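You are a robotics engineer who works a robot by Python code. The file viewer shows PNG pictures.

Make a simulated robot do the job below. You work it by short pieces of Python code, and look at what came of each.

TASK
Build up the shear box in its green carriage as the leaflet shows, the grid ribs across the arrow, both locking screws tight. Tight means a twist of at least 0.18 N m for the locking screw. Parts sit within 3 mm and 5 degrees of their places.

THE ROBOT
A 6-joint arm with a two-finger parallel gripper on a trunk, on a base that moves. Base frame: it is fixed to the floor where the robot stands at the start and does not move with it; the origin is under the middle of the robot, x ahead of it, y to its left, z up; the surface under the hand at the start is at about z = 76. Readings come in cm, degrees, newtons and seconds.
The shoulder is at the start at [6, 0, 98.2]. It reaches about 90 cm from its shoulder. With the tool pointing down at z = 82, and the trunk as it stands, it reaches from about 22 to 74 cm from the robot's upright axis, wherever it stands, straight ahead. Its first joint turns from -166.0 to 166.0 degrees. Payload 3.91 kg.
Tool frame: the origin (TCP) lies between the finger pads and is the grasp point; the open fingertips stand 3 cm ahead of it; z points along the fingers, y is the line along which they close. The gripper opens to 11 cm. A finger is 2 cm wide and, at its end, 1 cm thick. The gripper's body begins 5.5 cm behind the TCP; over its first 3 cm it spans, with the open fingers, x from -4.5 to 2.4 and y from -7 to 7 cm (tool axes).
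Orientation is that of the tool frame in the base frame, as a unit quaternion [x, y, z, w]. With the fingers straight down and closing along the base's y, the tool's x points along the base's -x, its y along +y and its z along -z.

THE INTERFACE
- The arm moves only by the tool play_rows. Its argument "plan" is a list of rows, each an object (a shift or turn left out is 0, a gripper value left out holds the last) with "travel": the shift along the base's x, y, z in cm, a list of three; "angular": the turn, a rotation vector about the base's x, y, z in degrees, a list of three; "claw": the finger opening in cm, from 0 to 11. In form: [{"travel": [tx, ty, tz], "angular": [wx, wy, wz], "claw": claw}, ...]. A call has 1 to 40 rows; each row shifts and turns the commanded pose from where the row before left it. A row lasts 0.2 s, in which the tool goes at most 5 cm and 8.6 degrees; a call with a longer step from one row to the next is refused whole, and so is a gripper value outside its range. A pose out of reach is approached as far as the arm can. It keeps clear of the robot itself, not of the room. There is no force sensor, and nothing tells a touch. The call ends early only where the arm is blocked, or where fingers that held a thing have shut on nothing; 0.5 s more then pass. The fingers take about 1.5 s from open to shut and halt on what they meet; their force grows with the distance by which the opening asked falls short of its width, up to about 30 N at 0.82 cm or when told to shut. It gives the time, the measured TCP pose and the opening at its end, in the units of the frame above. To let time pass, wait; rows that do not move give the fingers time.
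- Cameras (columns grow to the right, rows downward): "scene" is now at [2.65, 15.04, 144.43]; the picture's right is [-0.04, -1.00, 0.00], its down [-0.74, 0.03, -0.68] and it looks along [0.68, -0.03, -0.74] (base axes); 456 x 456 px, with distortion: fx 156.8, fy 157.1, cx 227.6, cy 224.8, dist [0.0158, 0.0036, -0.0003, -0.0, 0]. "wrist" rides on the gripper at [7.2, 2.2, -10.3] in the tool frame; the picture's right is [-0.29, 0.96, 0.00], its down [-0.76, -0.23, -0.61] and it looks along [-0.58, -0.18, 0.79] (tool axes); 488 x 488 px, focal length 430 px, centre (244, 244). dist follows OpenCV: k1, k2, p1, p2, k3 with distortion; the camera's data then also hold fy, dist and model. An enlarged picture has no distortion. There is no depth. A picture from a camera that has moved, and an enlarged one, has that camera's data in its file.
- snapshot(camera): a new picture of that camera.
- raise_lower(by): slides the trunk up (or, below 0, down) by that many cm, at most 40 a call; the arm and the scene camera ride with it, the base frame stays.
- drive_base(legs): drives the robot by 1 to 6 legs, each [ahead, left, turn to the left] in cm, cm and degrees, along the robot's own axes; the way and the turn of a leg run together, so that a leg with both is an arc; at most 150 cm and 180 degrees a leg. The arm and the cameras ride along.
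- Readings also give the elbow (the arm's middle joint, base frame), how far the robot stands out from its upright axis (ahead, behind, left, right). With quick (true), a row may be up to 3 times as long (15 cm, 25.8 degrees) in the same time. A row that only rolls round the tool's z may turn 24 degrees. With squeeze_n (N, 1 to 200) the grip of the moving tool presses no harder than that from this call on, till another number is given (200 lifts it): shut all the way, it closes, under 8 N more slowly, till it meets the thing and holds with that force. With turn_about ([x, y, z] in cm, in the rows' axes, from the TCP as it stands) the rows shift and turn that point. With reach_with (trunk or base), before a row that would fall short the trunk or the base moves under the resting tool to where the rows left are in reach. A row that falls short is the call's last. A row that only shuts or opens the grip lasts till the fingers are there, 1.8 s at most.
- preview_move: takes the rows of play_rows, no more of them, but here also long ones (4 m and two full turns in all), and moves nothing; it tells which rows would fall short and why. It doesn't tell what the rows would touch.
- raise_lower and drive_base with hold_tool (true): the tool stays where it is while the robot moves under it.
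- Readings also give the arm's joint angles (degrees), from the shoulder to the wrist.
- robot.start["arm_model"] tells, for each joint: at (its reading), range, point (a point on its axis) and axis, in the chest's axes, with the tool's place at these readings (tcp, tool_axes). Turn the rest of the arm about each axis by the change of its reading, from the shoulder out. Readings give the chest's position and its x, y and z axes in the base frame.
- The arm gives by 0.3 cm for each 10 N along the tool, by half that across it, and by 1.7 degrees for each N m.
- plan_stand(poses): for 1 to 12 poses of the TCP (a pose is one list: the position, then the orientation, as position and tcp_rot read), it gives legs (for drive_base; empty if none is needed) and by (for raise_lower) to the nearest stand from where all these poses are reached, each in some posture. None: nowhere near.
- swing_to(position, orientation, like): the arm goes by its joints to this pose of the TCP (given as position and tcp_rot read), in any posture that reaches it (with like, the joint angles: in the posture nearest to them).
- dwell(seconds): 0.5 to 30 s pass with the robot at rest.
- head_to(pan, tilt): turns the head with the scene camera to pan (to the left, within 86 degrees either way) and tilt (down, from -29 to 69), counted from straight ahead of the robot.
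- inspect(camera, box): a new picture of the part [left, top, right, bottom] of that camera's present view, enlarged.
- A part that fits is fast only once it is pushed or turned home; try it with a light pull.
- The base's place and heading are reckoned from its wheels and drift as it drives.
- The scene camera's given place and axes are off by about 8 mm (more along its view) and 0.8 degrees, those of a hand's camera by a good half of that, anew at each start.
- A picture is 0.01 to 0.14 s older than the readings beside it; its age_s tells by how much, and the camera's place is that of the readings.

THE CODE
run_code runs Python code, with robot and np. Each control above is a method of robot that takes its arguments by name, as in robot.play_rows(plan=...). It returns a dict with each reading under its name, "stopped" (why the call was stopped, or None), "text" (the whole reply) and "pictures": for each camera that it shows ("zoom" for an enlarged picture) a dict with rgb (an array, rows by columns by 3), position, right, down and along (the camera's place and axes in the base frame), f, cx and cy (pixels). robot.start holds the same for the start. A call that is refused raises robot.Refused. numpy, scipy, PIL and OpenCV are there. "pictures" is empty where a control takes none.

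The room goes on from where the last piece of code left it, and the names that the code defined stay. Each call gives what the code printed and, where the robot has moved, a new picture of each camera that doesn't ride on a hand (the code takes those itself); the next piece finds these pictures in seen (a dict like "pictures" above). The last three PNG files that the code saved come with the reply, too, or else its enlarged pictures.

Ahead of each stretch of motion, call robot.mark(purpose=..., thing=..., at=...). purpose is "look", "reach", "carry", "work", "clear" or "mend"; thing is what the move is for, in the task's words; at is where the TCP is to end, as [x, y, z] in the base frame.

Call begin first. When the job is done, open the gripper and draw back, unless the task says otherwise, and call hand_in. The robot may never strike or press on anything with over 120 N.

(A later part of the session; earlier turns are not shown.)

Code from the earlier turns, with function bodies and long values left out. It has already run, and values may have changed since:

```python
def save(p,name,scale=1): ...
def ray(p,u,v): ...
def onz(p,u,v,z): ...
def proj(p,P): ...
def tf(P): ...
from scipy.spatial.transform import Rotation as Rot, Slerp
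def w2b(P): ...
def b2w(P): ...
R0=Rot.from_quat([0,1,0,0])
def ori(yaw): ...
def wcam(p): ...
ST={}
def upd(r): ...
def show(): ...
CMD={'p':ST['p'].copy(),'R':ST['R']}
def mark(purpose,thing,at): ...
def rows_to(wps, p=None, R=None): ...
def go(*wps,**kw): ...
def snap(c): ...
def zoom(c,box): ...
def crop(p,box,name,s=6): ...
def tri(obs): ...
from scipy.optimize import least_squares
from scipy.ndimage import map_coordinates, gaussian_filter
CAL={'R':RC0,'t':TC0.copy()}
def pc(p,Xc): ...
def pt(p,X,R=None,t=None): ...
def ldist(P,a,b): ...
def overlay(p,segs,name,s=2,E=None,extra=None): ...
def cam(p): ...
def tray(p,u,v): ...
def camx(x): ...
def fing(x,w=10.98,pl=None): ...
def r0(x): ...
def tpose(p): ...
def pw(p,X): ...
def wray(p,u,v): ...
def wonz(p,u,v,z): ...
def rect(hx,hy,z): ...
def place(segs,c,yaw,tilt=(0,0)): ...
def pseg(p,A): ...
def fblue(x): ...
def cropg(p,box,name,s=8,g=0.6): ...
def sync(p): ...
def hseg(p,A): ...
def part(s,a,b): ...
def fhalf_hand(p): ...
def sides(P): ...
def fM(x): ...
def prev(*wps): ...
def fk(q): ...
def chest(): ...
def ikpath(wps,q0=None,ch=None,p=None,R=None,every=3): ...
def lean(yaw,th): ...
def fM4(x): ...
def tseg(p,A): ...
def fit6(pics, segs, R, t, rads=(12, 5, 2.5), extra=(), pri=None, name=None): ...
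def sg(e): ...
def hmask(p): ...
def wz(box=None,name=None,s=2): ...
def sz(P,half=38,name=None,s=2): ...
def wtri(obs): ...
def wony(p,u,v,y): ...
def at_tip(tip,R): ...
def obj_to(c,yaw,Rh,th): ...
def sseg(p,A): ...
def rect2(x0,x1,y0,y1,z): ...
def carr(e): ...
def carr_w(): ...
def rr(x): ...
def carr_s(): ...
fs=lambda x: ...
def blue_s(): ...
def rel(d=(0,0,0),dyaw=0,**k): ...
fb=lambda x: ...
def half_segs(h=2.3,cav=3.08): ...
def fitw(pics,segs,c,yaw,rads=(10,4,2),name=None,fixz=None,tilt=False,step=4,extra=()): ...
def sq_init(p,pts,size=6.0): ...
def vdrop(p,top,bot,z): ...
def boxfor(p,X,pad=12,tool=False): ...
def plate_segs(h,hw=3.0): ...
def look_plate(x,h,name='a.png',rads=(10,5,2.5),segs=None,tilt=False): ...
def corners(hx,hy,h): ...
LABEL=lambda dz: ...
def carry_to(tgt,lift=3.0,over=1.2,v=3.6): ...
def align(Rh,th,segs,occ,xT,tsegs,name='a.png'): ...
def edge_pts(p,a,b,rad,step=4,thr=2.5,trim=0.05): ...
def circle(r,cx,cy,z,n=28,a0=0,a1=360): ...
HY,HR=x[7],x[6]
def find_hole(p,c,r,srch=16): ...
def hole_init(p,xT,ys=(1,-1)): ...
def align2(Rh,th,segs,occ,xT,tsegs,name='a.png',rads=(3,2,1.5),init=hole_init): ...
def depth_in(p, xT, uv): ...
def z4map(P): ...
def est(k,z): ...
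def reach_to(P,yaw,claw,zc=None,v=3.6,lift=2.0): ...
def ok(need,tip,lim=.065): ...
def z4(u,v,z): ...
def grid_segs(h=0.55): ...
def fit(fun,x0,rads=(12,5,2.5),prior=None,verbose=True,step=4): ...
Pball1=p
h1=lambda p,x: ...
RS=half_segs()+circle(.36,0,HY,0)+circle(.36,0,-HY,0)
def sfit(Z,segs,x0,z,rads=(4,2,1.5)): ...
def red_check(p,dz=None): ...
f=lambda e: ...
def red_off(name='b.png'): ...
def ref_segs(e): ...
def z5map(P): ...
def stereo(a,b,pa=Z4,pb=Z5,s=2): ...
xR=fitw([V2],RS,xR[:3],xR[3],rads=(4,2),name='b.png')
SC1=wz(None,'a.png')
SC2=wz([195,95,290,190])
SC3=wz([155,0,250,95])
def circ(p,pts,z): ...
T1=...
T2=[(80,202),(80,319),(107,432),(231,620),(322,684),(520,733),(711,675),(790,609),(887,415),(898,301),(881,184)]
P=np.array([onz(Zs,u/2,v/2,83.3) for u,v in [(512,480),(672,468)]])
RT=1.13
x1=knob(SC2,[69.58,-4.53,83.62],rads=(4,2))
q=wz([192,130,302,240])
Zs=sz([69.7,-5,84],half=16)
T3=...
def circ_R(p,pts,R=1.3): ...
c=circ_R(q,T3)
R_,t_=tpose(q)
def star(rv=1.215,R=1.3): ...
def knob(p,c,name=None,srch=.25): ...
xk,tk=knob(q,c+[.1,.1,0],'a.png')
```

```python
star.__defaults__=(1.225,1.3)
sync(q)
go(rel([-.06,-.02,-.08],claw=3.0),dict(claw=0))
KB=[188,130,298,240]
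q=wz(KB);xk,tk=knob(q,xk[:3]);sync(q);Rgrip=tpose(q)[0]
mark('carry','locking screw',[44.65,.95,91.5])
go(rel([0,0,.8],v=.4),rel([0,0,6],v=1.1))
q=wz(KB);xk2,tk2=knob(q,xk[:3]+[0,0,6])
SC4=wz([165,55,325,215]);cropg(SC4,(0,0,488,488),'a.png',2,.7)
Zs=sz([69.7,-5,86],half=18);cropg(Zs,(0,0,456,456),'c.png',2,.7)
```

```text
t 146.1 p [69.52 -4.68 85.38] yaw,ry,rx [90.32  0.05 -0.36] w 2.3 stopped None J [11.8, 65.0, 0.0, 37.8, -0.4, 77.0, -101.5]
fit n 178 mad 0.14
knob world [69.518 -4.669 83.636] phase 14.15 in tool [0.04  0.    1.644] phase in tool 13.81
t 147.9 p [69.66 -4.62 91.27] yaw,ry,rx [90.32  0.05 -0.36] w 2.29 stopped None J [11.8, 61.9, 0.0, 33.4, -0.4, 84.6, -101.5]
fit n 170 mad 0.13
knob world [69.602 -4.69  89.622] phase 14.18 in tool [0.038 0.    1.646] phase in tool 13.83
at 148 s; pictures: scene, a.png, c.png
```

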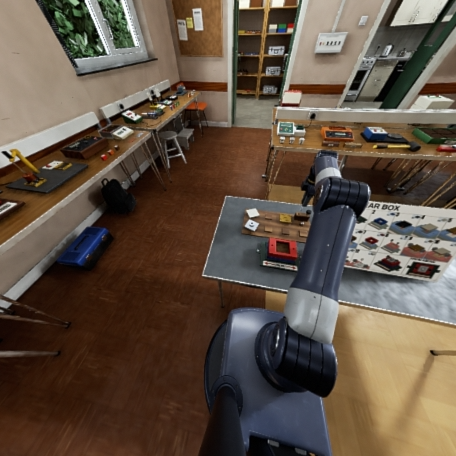

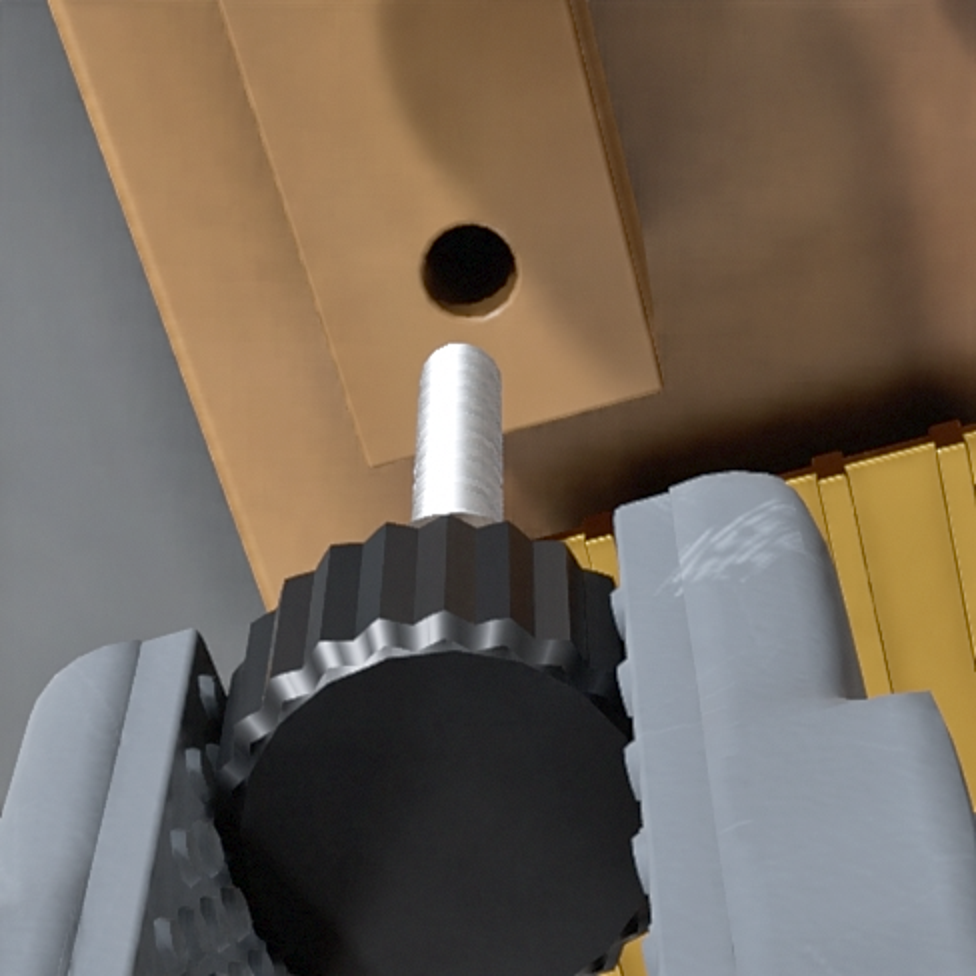

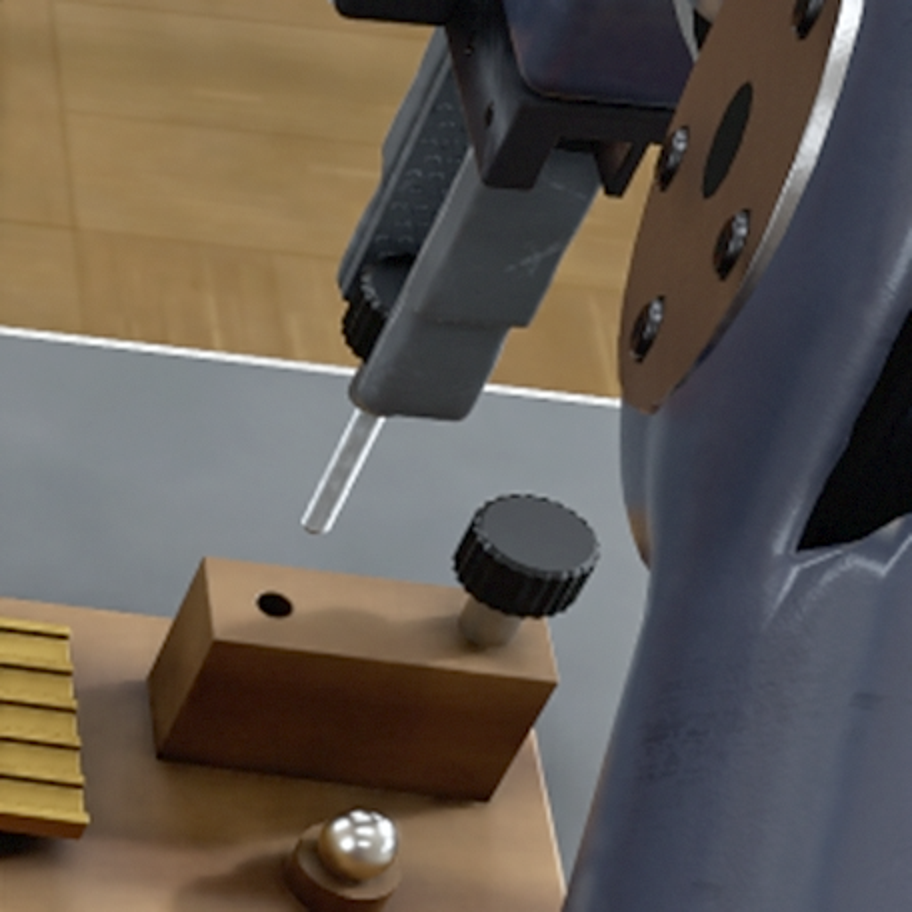

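```python
R_,t_=tpose(SC4);axis_t=R_.inv().apply([0,0,-1])
def shank_fit(p,tk,axis0,L0=6.9,name=None):
    # tip of the shank in the tool frame, from its two flanks and its end
    def geo(x):
        v=CAL['t']-tk;v[2]=0;v/=np.linalg.norm(v);s=np.array([-v[1],v[0],0]);ax=axis0+s*x[0];ax/=np.linalg.norm(ax);return v,s,ax,tk+ax*x[1]
    def f(x):
        v,s,ax,tip=geo(x);r=x[2];S=[(tip+sg*r*s-ax*.15,tip+sg*r*s-ax*2.2) for sg in(1,-1)]
        for a in np.radians(np.linspace(-50,50,11)):
            c=tip+r*(np.cos(a)*v+np.sin(a)*s);t=(-np.sin(a)*v+np.cos(a)*s)*.003;S.append((c-t,c+t))
        return tseg(p,np.array(S))
    x=fit(f,[0,L0,.3],(10,5,3))
    if name: overlay(p,f(x),name,E=fit.E)
    v,s,ax,tip=geo(x);print('shank',x,'tip',tip,'axis',ax);return tip,ax,x
tip_t,ax_t,xsh=shank_fit(SC4,tk2,axis_t,name='a.png')
o_,d=wray(SC4,469/2,270/2);k=(xk[1]-o_[1])/d[1];print('block hole',o_+k*d,'collar under teeth',xk[2]-(o_+k*d)[2])
HOLES=place([([0,-HY,0],[0,HY,0])],xR[:3]*[1,1,0]+[0,0,82.77],xR[3])[0];print(HOLES)
def screw_pose(H,yaw,above):
    R=ori(yaw);a=R.apply(ax_t);R=Rot.from_rotvec(np.cross(a,[0,0,-1]))*R
    return dict(p=H+[0,0,above]-R.apply(tip_t),R=R)
tg=screw_pose(HOLES[0],155,.45)
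wps=[dict(p=tg['p']+[2,-.4,1.3],R=ori(150)),dict(tg,v=.9)]
ikpath(wps);print(robot.preview_move(plan=rows_to(wps)[0])['text'])
```

```text
fit n 33 mad 0.32
shank [0.001 7.085 0.299] tip [-0.014  0.007  8.73 ] axis [-0.007  0.001  1.   ]
block hole [69.559 -4.669 80.617] collar under teeth 3.01959574615492
[[44.655  0.952 82.77 ]
 [44.866 10.347 82.77 ]]
0 [66.7 -4.  91.5] [  12.   56.   45.   -0.   80. -109.] elbow [ 34.8   2.4 121.1] wrist [ 66.7  -3.8 112. ] 0.0
3 [58.1 -2.  92.3] [  11.   41.   69.   -0.   69. -131.] elbow [ 28.2   3.7 127.5] wrist [ 58.1  -1.9 112.8] 0.0
6 [49.5 -0.1 93. ] [  11.   29.   89.   -0.   63. -153.] elbow [ 21.4   5.1 131.5] wrist [ 49.5  -0.  113.5] 0.0
9 [45.3  0.8 92.4] [  11.   23.   98.   -0.   59. -164.] elbow [ 18.3   5.7 132.7] wrist [ 45.2   0.9 112.9] 0.0
10 [44.6  1.  92. ] [  11.   23.   99.   -0.   57. -165.] elbow [ 18.    5.8 132.9] wrist [ 44.5   1.  112.4] 0.0
every row is in reach
at 148 s; pictures: scene, a.png
```

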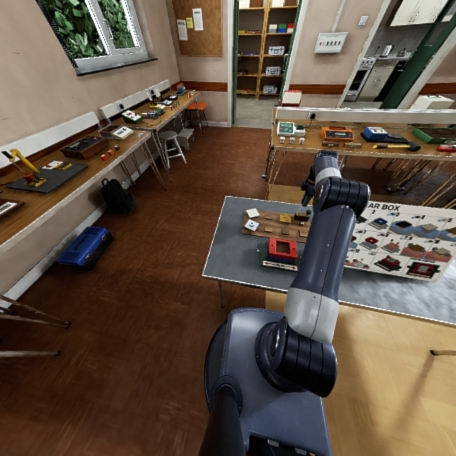

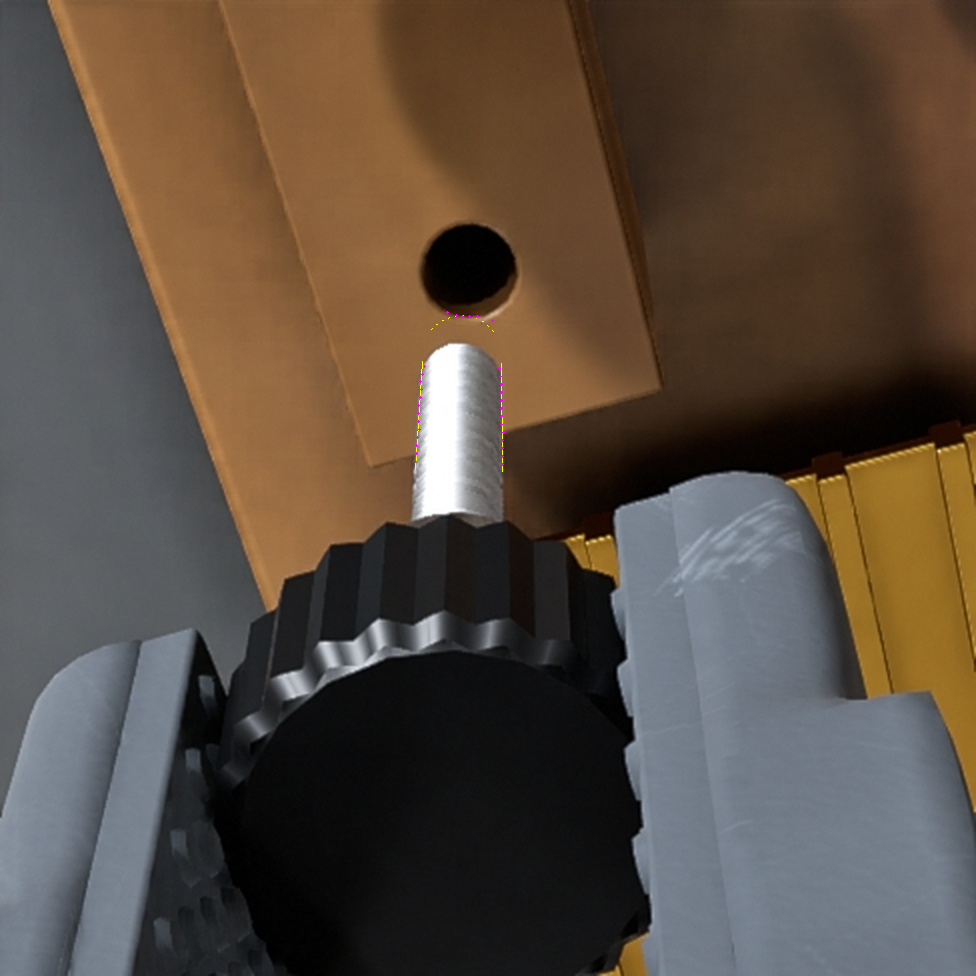

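```python
tip_t,ax_t,xsh=shank_fit(SC4,tk2,axis_t,L0=6.45)
LS=6.62;tip_t=tk2+ax_t*LS
tg=screw_pose(HOLES[0],155,.45)
sync(SC4)
go(dict(p=CMD['p']+[-2.5,.6,.8],R=ori(96)),dict(p=tg['p']+[2,-.4,1.2],R=ori(150)),dict(tg,v=.8))
def ik_hole(H,name='a.png'):
    p=wz();q=wz([195,70,295,170])
    for w_ in(p,q): w_['occ']=[np.array([tk2+ax_t*l+r*np.array([np.cos(a),np.sin(a),0]) for l in ls for a in np.linspace(0,6.28,12)]) for r,ls in((1.35,(-.2,1.4)),(.3,(1,LS)))]
    return p,q
p,q=ik_hole(HOLES[0])
x=fitw([p],RS,xR[:3],xR[3],rads=(10,5,2),name='b.png');print(x)
cropg(q,(0,0,488,488),'a.png',2,.7)
Zs=sz(HOLES[0]+[0,0,2],half=14);cropg(Zs,(0,0,456,456),'c.png',2,.7)
```

```text
fit n 37 mad 0.28
shank [0.001 6.502 0.302] tip [-0.01   0.005  8.148] axis [-0.007  0.001  1.   ]
t 150.6 p [44.47  1.04 91.65] yaw,ry,rx [154.93   0.12   0.1 ] w 2.29 stopped None J [11.1, 23.3, 0.0, 99.3, 0.2, 57.3, -165.5]
fit n 187 mad 0.3
[44.901  5.717 82.797 -1.316 -0.    -0.   ]
at 151 s; pictures: scene, b.png, a.png, c.png
```

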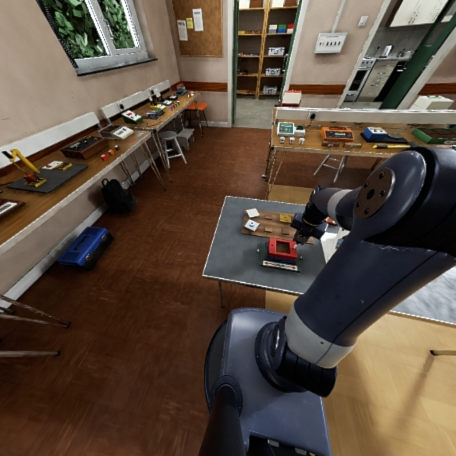

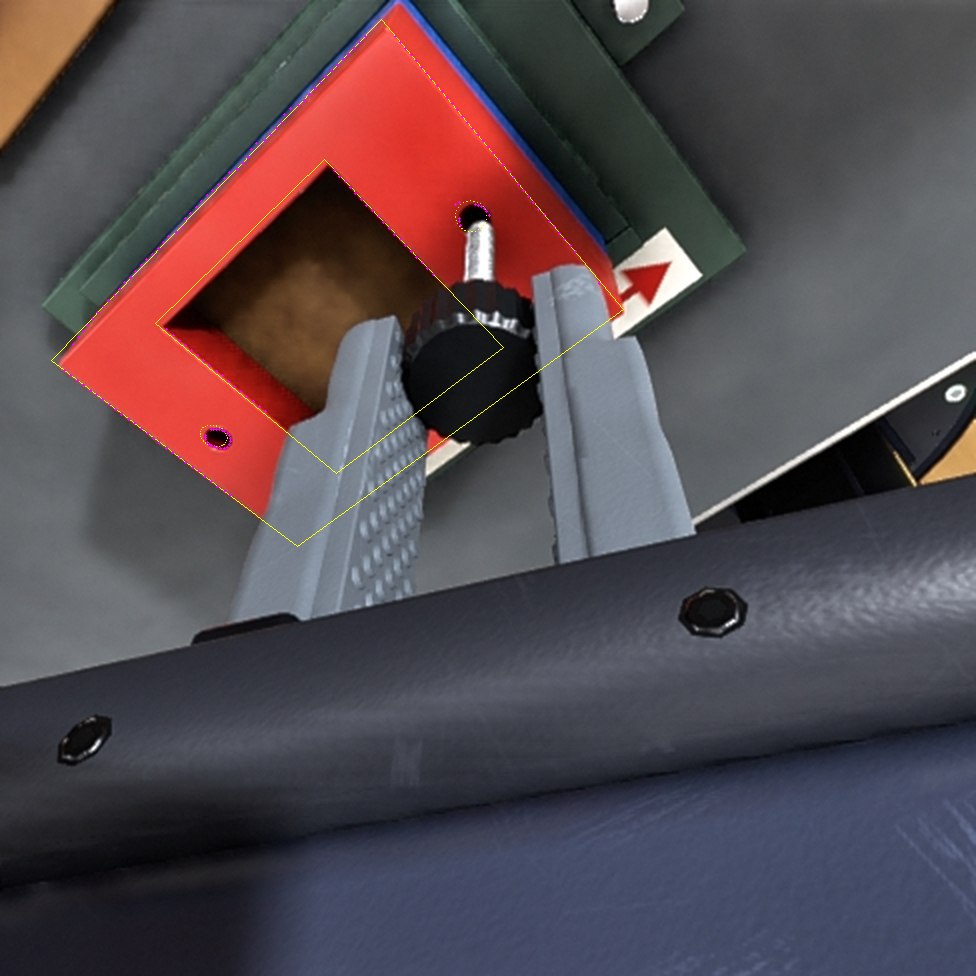

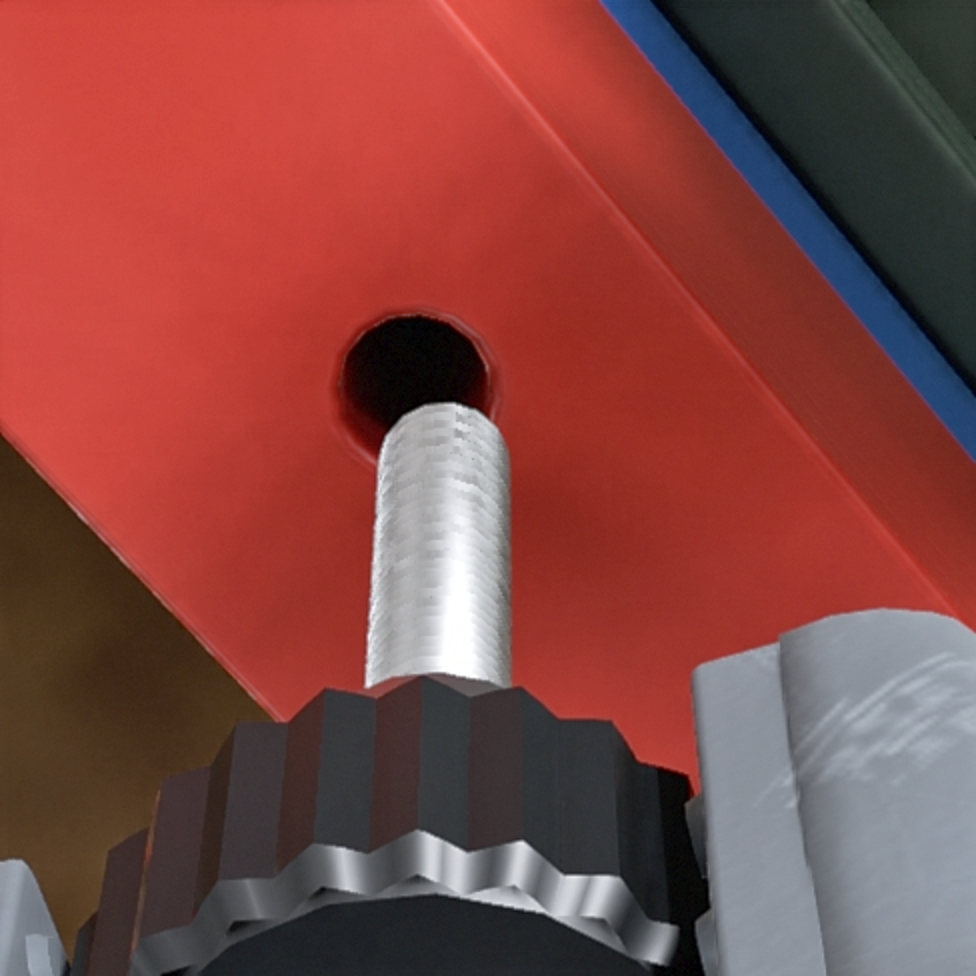

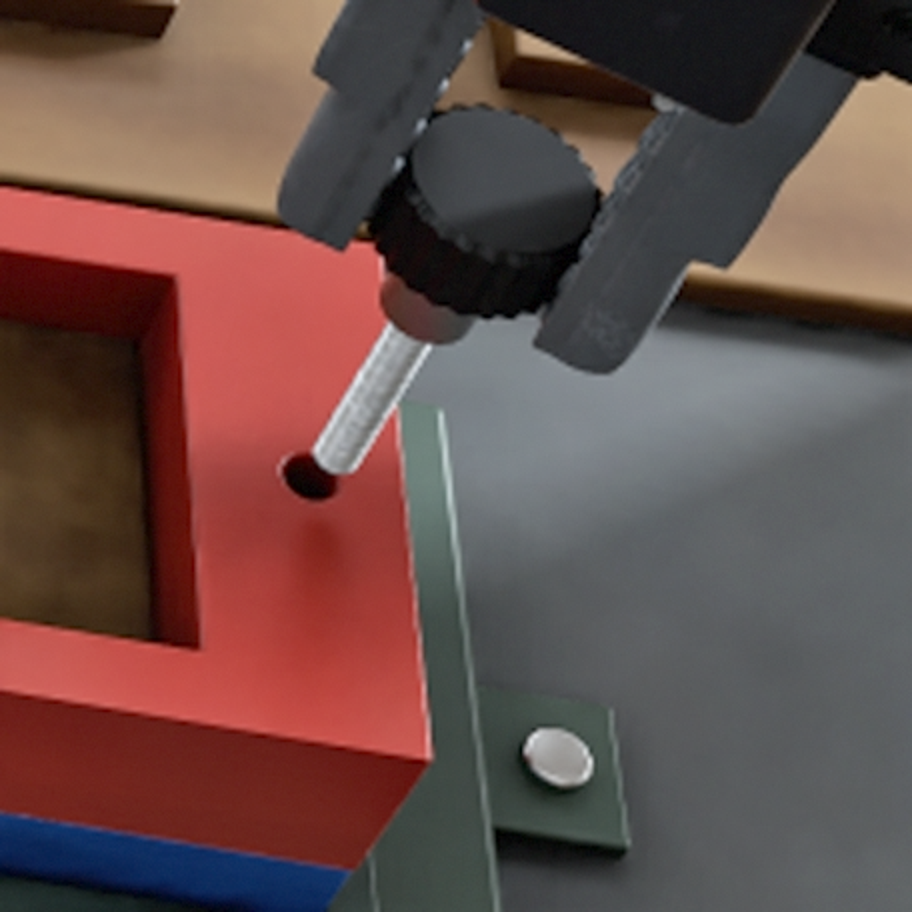

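```python
def tip_offset(H,q,Zs,name='a.png'):
    R_,t_=tpose(q);tip=R_.apply(tip_t)+t_;axw=R_.apply(ax_t)
    # wrist: hole centre
    g=np.asarray(q['rgb'],float)[...,0];u0=pw(q,H);yy,xx=np.mgrid[:488,:488];m=(g<35)&(np.hypot(xx-u0[0],yy-u0[1])<75)&(hmask(q)==0)
    rp=.36*q['f']/np.linalg.norm(H-wray(q,0,0)[0]);us=np.array([(np.percentile(xx[m],1)+np.percentile(xx[m],99))/2,np.percentile(yy[m],.5)+rp*.95])
    f=lambda x:pseg(q,place(circle(x[2],0,0,0,n=60),[x[0],x[1],H[2]],0));x=fit(f,[*wonz(q,*us,H[2])[:2],.36],(6,4,3),prior=lambda x:[(x[2]-.36)/.01]);Hw=np.array([x[0],x[1],H[2]])
    overlay(q,f(x),name,E=fit.E,extra=pseg(q,np.array([[tip,tip+axw*1.0]])))
    # head camera: hole centre and shank
    im=np.asarray(Zs['rgb'],float);u0=proj(Zs,H+SOFF);yy,xx=np.mgrid[:456,:456];m=(im[...,0]<70)&(im[...,1]<30)&(np.hypot(xx-u0[0],yy-u0[1])<32)
    rp=.36*Zs['f']/np.linalg.norm(H-Zs['position']);us=np.array([np.percentile(xx[m],.5)+rp,np.percentile(yy[m],99.5)-rp*.8])
    g=lambda x:sseg(Zs,place(circle(.36,0,0,0,n=30,a0=40,a1=250),[x[0],x[1],H[2]+SOFF[2]],0));xh=fit(g,onz(Zs,*us,H[2]+SOFF[2])[:2],(5,3,2));Hs=np.array([*xh,H[2]+SOFF[2]]);E1=fit.E
    v=Zs['position']-Hs;v[2]=0;v/=np.linalg.norm(v);s=np.array([-v[1],v[0],0]);T0=Hs+tip-Hw
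    h=lambda x:sseg(Zs,np.array([(T0+s*(x[0]+sg*x[1])-axw*.3,T0+s*(x[0]+sg*x[1])-axw*2.2) for sg in(1,-1)]));xs_=fit(h,[0,.3],(8,4,2),step=2,prior=lambda x:[(x[1]-.3)/.01])
    overlay(Zs,g(xh)+h(xs_),'c.png',E=E1+fit.E)
    need=Hw-tip;vw=wray(q,0,0)[0]-Hw;vw[2]=0;vw/=np.linalg.norm(vw)
    print('wrist need',need,'r',round(x[2],3),'| head camera wants extra',round(-xs_[0],3),'along',s,'| wrist view dir',vw,'axis',axw)
    return need,-xs_[0]*s
SOFF=np.array([45.44,6.96,82.6])-[44.78,5.70,82.77]+[.1,0,0]
need,ex=tip_offset(HOLES[0],q,Zs)
```

```text
fit n 41 mad 0.39
fit n 30 mad 0.11
fit n 41 mad 0.08
wrist need [ 0.175  0.048 -0.554] r 0.364 | head camera wants extra -0.015 along [-0.467 -0.884  0.   ] | wrist view dir [ 0.712 -0.703  0.   ] axis [-0.008  0.004 -1.   ]
at 151 s; pictures: a.png, c.png
```

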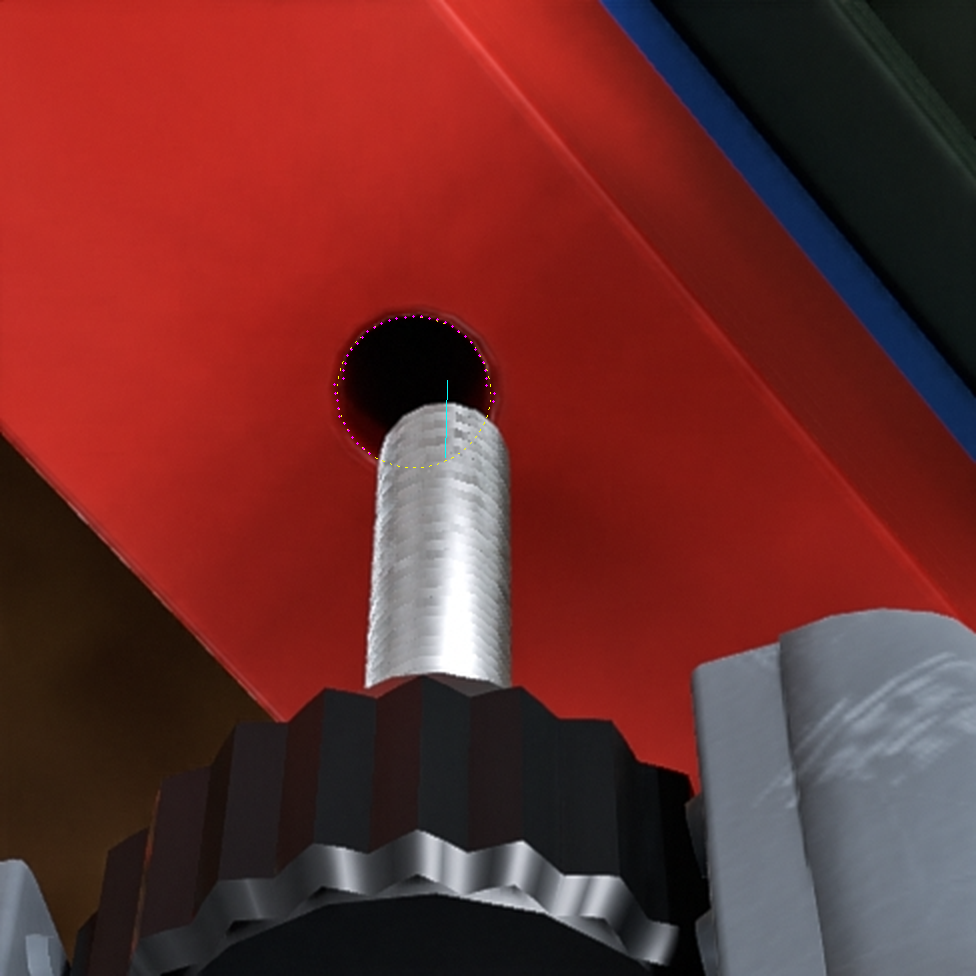

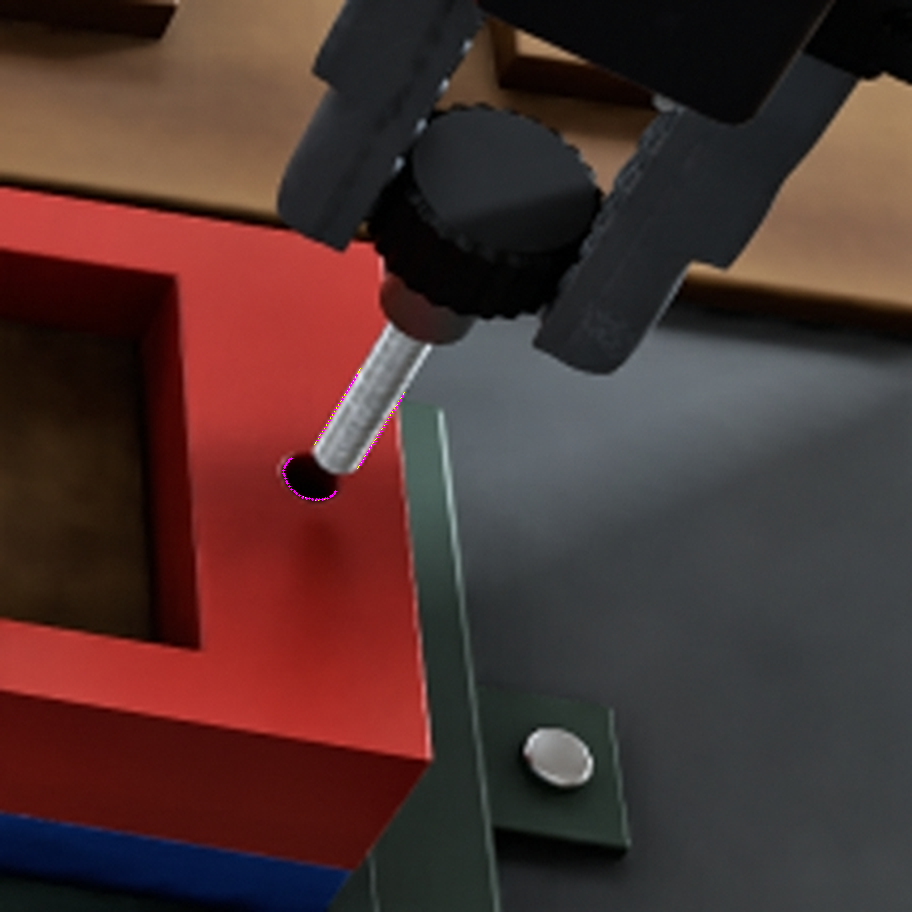

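```python
sync(q)
go(rel([.12,.05,-.36],v=.2))
p,q=ik_hole(HOLES[0]);Zs=sz(HOLES[0]+[0,0,2],half=14)
need,ex=tip_offset(HOLES[0],q,Zs)
```

```text
t 151.2 p [44.64  1.09 91.33] yaw,ry,rx [154.77   0.    -0.  ] w 2.29 stopped None J [11.0, 23.8, 0.0, 99.4, 0.1, 56.9, -165.3]
fit n 36 mad 0.43
fit n 30 mad 0.12
fit n 40 mad 0.07
wrist need [ 0.058 -0.018 -0.235] r 0.361 | head camera wants extra -0.009 along [-0.468 -0.884  0.   ] | wrist view dir [ 0.724 -0.69   0.   ] axis [-0.008  0.003 -1.   ]
at 151 s; pictures: scene, a.png, c.png
```

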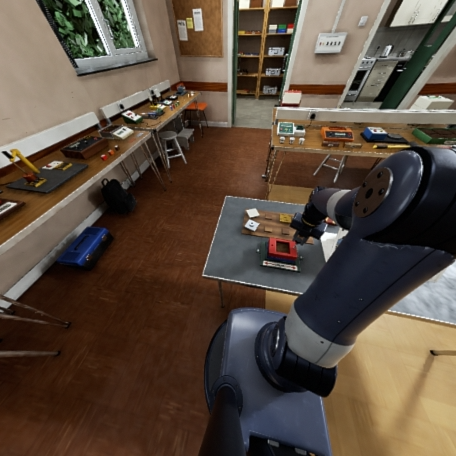

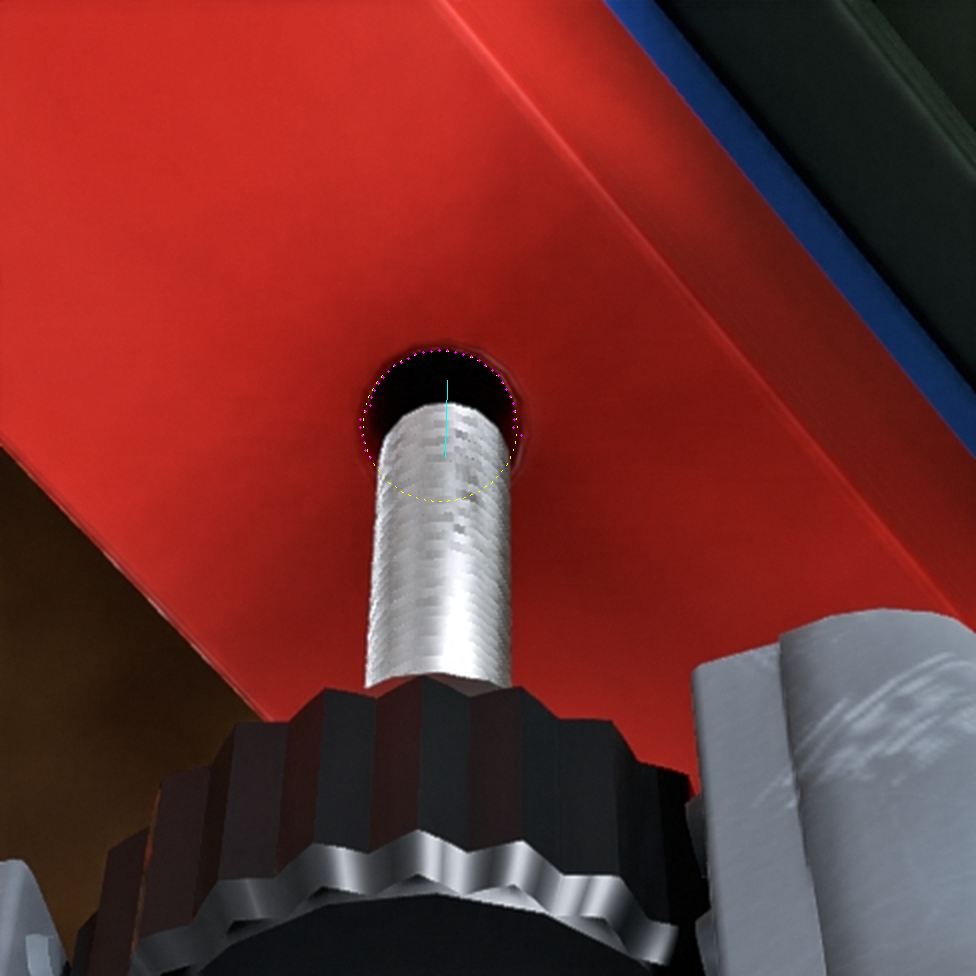

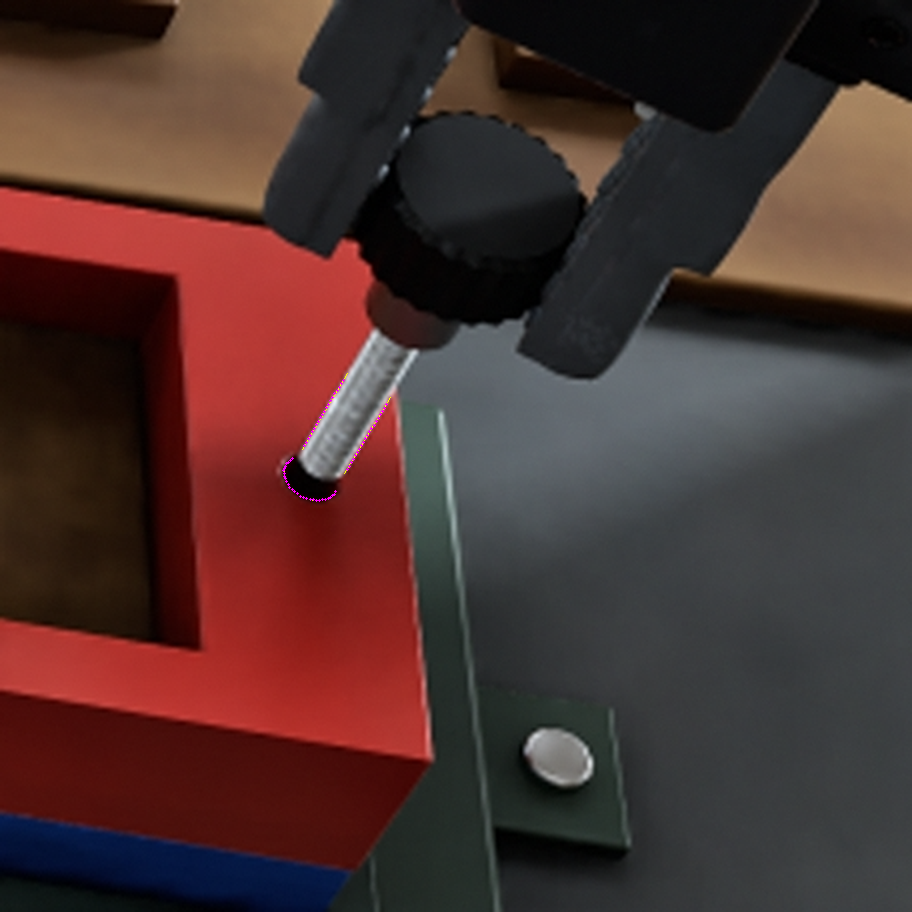

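```python
sync(q);z0=CMD['p'][2]
def kn(name=None):
    q=wz(KB);R_,t_=tpose(q);xk,tk=knob(q,R_.apply(kn.t)+t_,name);kn.t=tk;return xk,tk,q
kn.t=tk2
go(rel([.04,-.005,-.15]),rel([.04,-.005,-.8],v=.22))
xk,tk,q=kn();dzm=z0-tpose(q)[1][2];print(dzm)
if dzm>.6 and abs(tk[2]-tk2[2])<.08:
    go(rel([-.015,.005,-2.3],v=.5),rel([-.02,.008,-2.75],v=.2))
    xk,tk,q=kn('a.png');print(z0-tpose(q)[1][2])
Zs=sz(HOLES[0]+[0,0,2],half=14);cropg(Zs,(0,0,456,456),'c.png',2,.7);p=wz(None,'b.png')
```

```text
t 152.3 p [44.64  1.07 90.43] yaw,ry,rx [154.77   0.    -0.  ] w 2.29 stopped None J [11.0, 24.8, 0.0, 99.9, 0.2, 55.4, -165.4]
fit n 178 mad 0.15
knob world [44.699  0.898 88.754] phase 3.52 in tool [0.064 0.008 1.605] phase in tool 13.76
0.9116589703411364
t 154.3 p [44.57  1.21 87.63] yaw,ry,rx [154.93  -0.23   0.02] w 2.29 stopped None J [10.9, 27.7, 0.0, 101.6, 0.1, 50.4, -165.3]
fit n 177 mad 0.17
knob world [44.666  1.109 85.982] phase 2.47 in tool [0.046 0.004 1.63 ] phase in tool 12.59
3.65862967311314
at 154 s; pictures: scene, a.png, c.png, b.png
```

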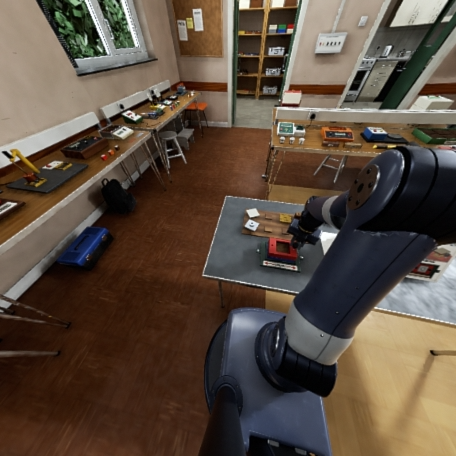

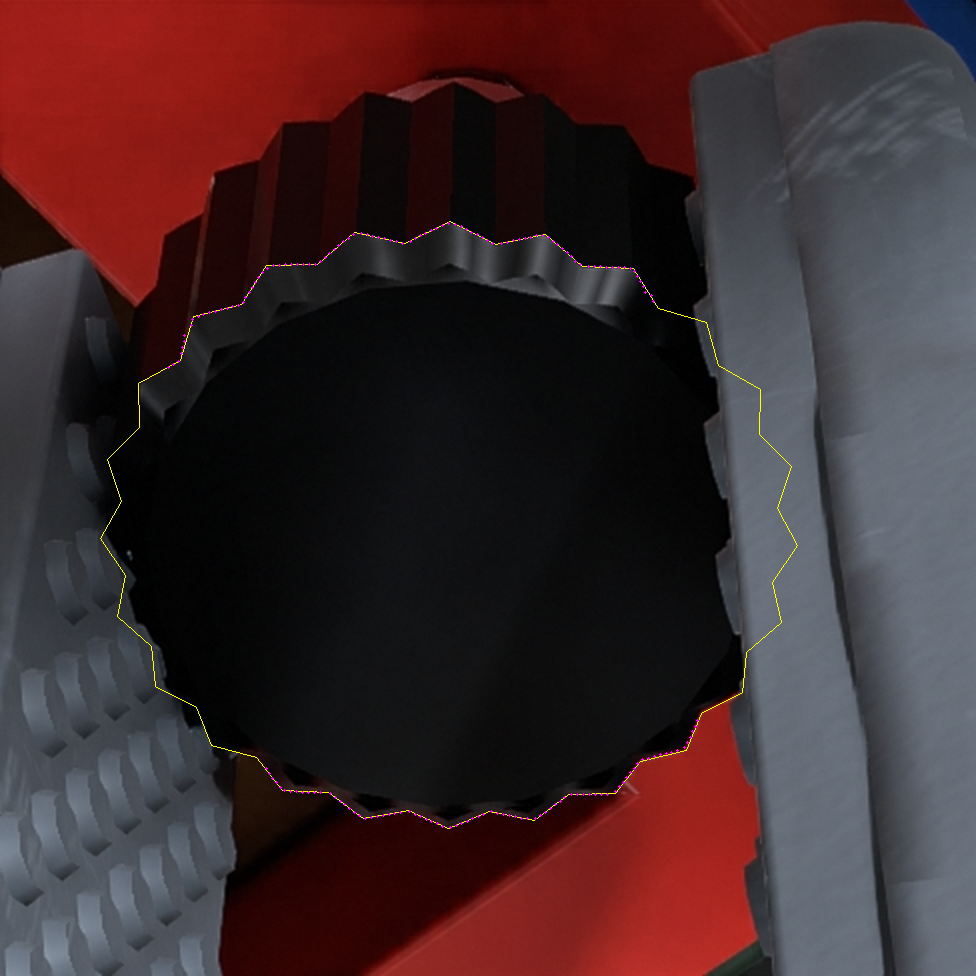

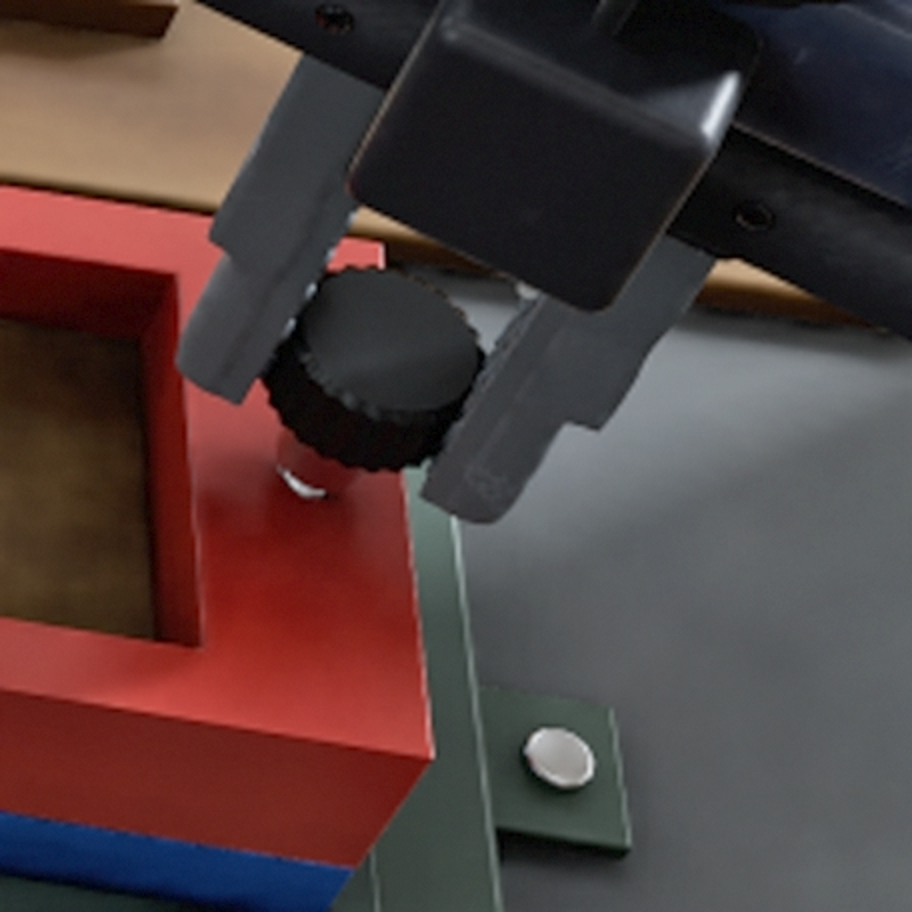

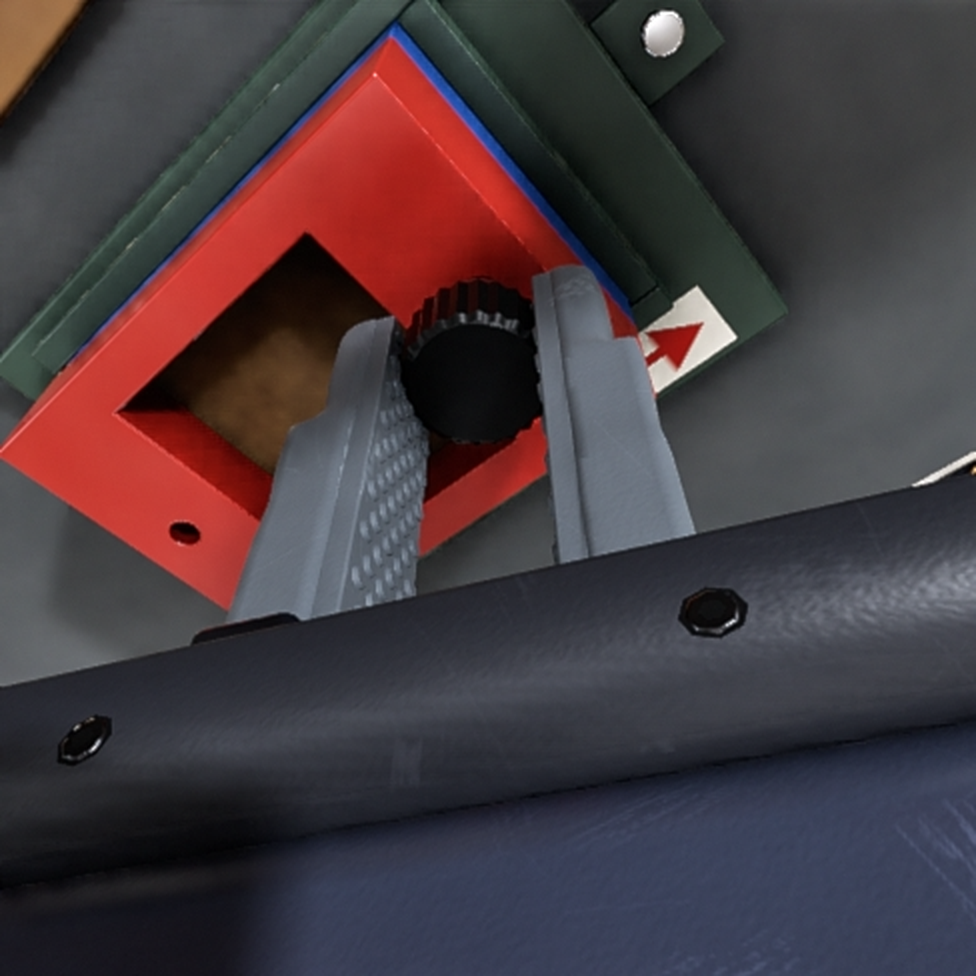

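```python
def roll_rows(deg,step=22):
    k=int(np.ceil(abs(deg)/step));return [{'angular':[0,0,deg/k]} for _ in range(k)]
def roll(deg,step=22,pre=None,post=None,**kw):
    rows=[];p,R=CMD['p'],CMD['R']
    if pre: a,p,R=rows_to(pre);rows+=a
    rows+=roll_rows(deg,step);R=Rot.from_euler('z',deg,degrees=True)*R
    if post: a,p,R=rows_to(post,p,R);rows+=a
    r=robot.play_rows(plan=rows,**kw);upd(r);CMD['p'],CMD['R']=p,R
    if r['stopped']: print(r['text']);CMD['p']=ST['p'].copy();CMD['R']=ST['R']
    show();return r
def screw_state(H,name='c.png'):
    xk,tk,q=kn();p=wz();p['occ']=[np.array([tk+[0,0,l]+1.4*np.array([np.cos(a),np.sin(a),0]) for l in(-.2,1.8) for a in np.linspace(0,6.28,12)])]
    x=fitw([p],half_segs(),[44.79,5.68,82.77],xR[3],rads=(5,3,2),name='a.png')
    print('red',x[:4],'knob over red',round(xk[2]-x[2],3))
    Zs=sz(H+[0,0,2],half=14);cropg(Zs,(0,0,456,456),name,2,.7);sync(q);return xk,tk,x,Zs
s0=screw_state(HOLES[0],'b.png')
mark('work','locking screw',CMD['p']-[0,0,.1])
roll(-176,pre=[rel([.02,-.06,-.08])])
s1=screw_state(HOLES[0])
```

```text
fit n 178 mad 0.17
knob world [44.666  1.108 85.983] phase 2.47 in tool [0.046 0.005 1.629] phase in tool 12.59
fit n 200 mad 0.17
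red [44.747  5.778 82.722 -1.341] knob over red 3.261
t 156.5 p [44.76  1.12 87.66] yaw,ry,rx [-20.86   0.13   0.1 ] w 2.29 stopped None J [11.0, 28.1, 0.0, 101.2, 0.1, 51.0, 10.4]
fit n 178 mad 0.11
knob world [44.73   1.079 85.934] phase 6.66 in tool [0.026 0.002 1.668] phase in tool 12.56
fit n 187 mad 0.08
red [44.804  5.762 82.703 -1.218] knob over red 3.232
at 157 s; pictures: scene, b.png, a.png, c.png
```

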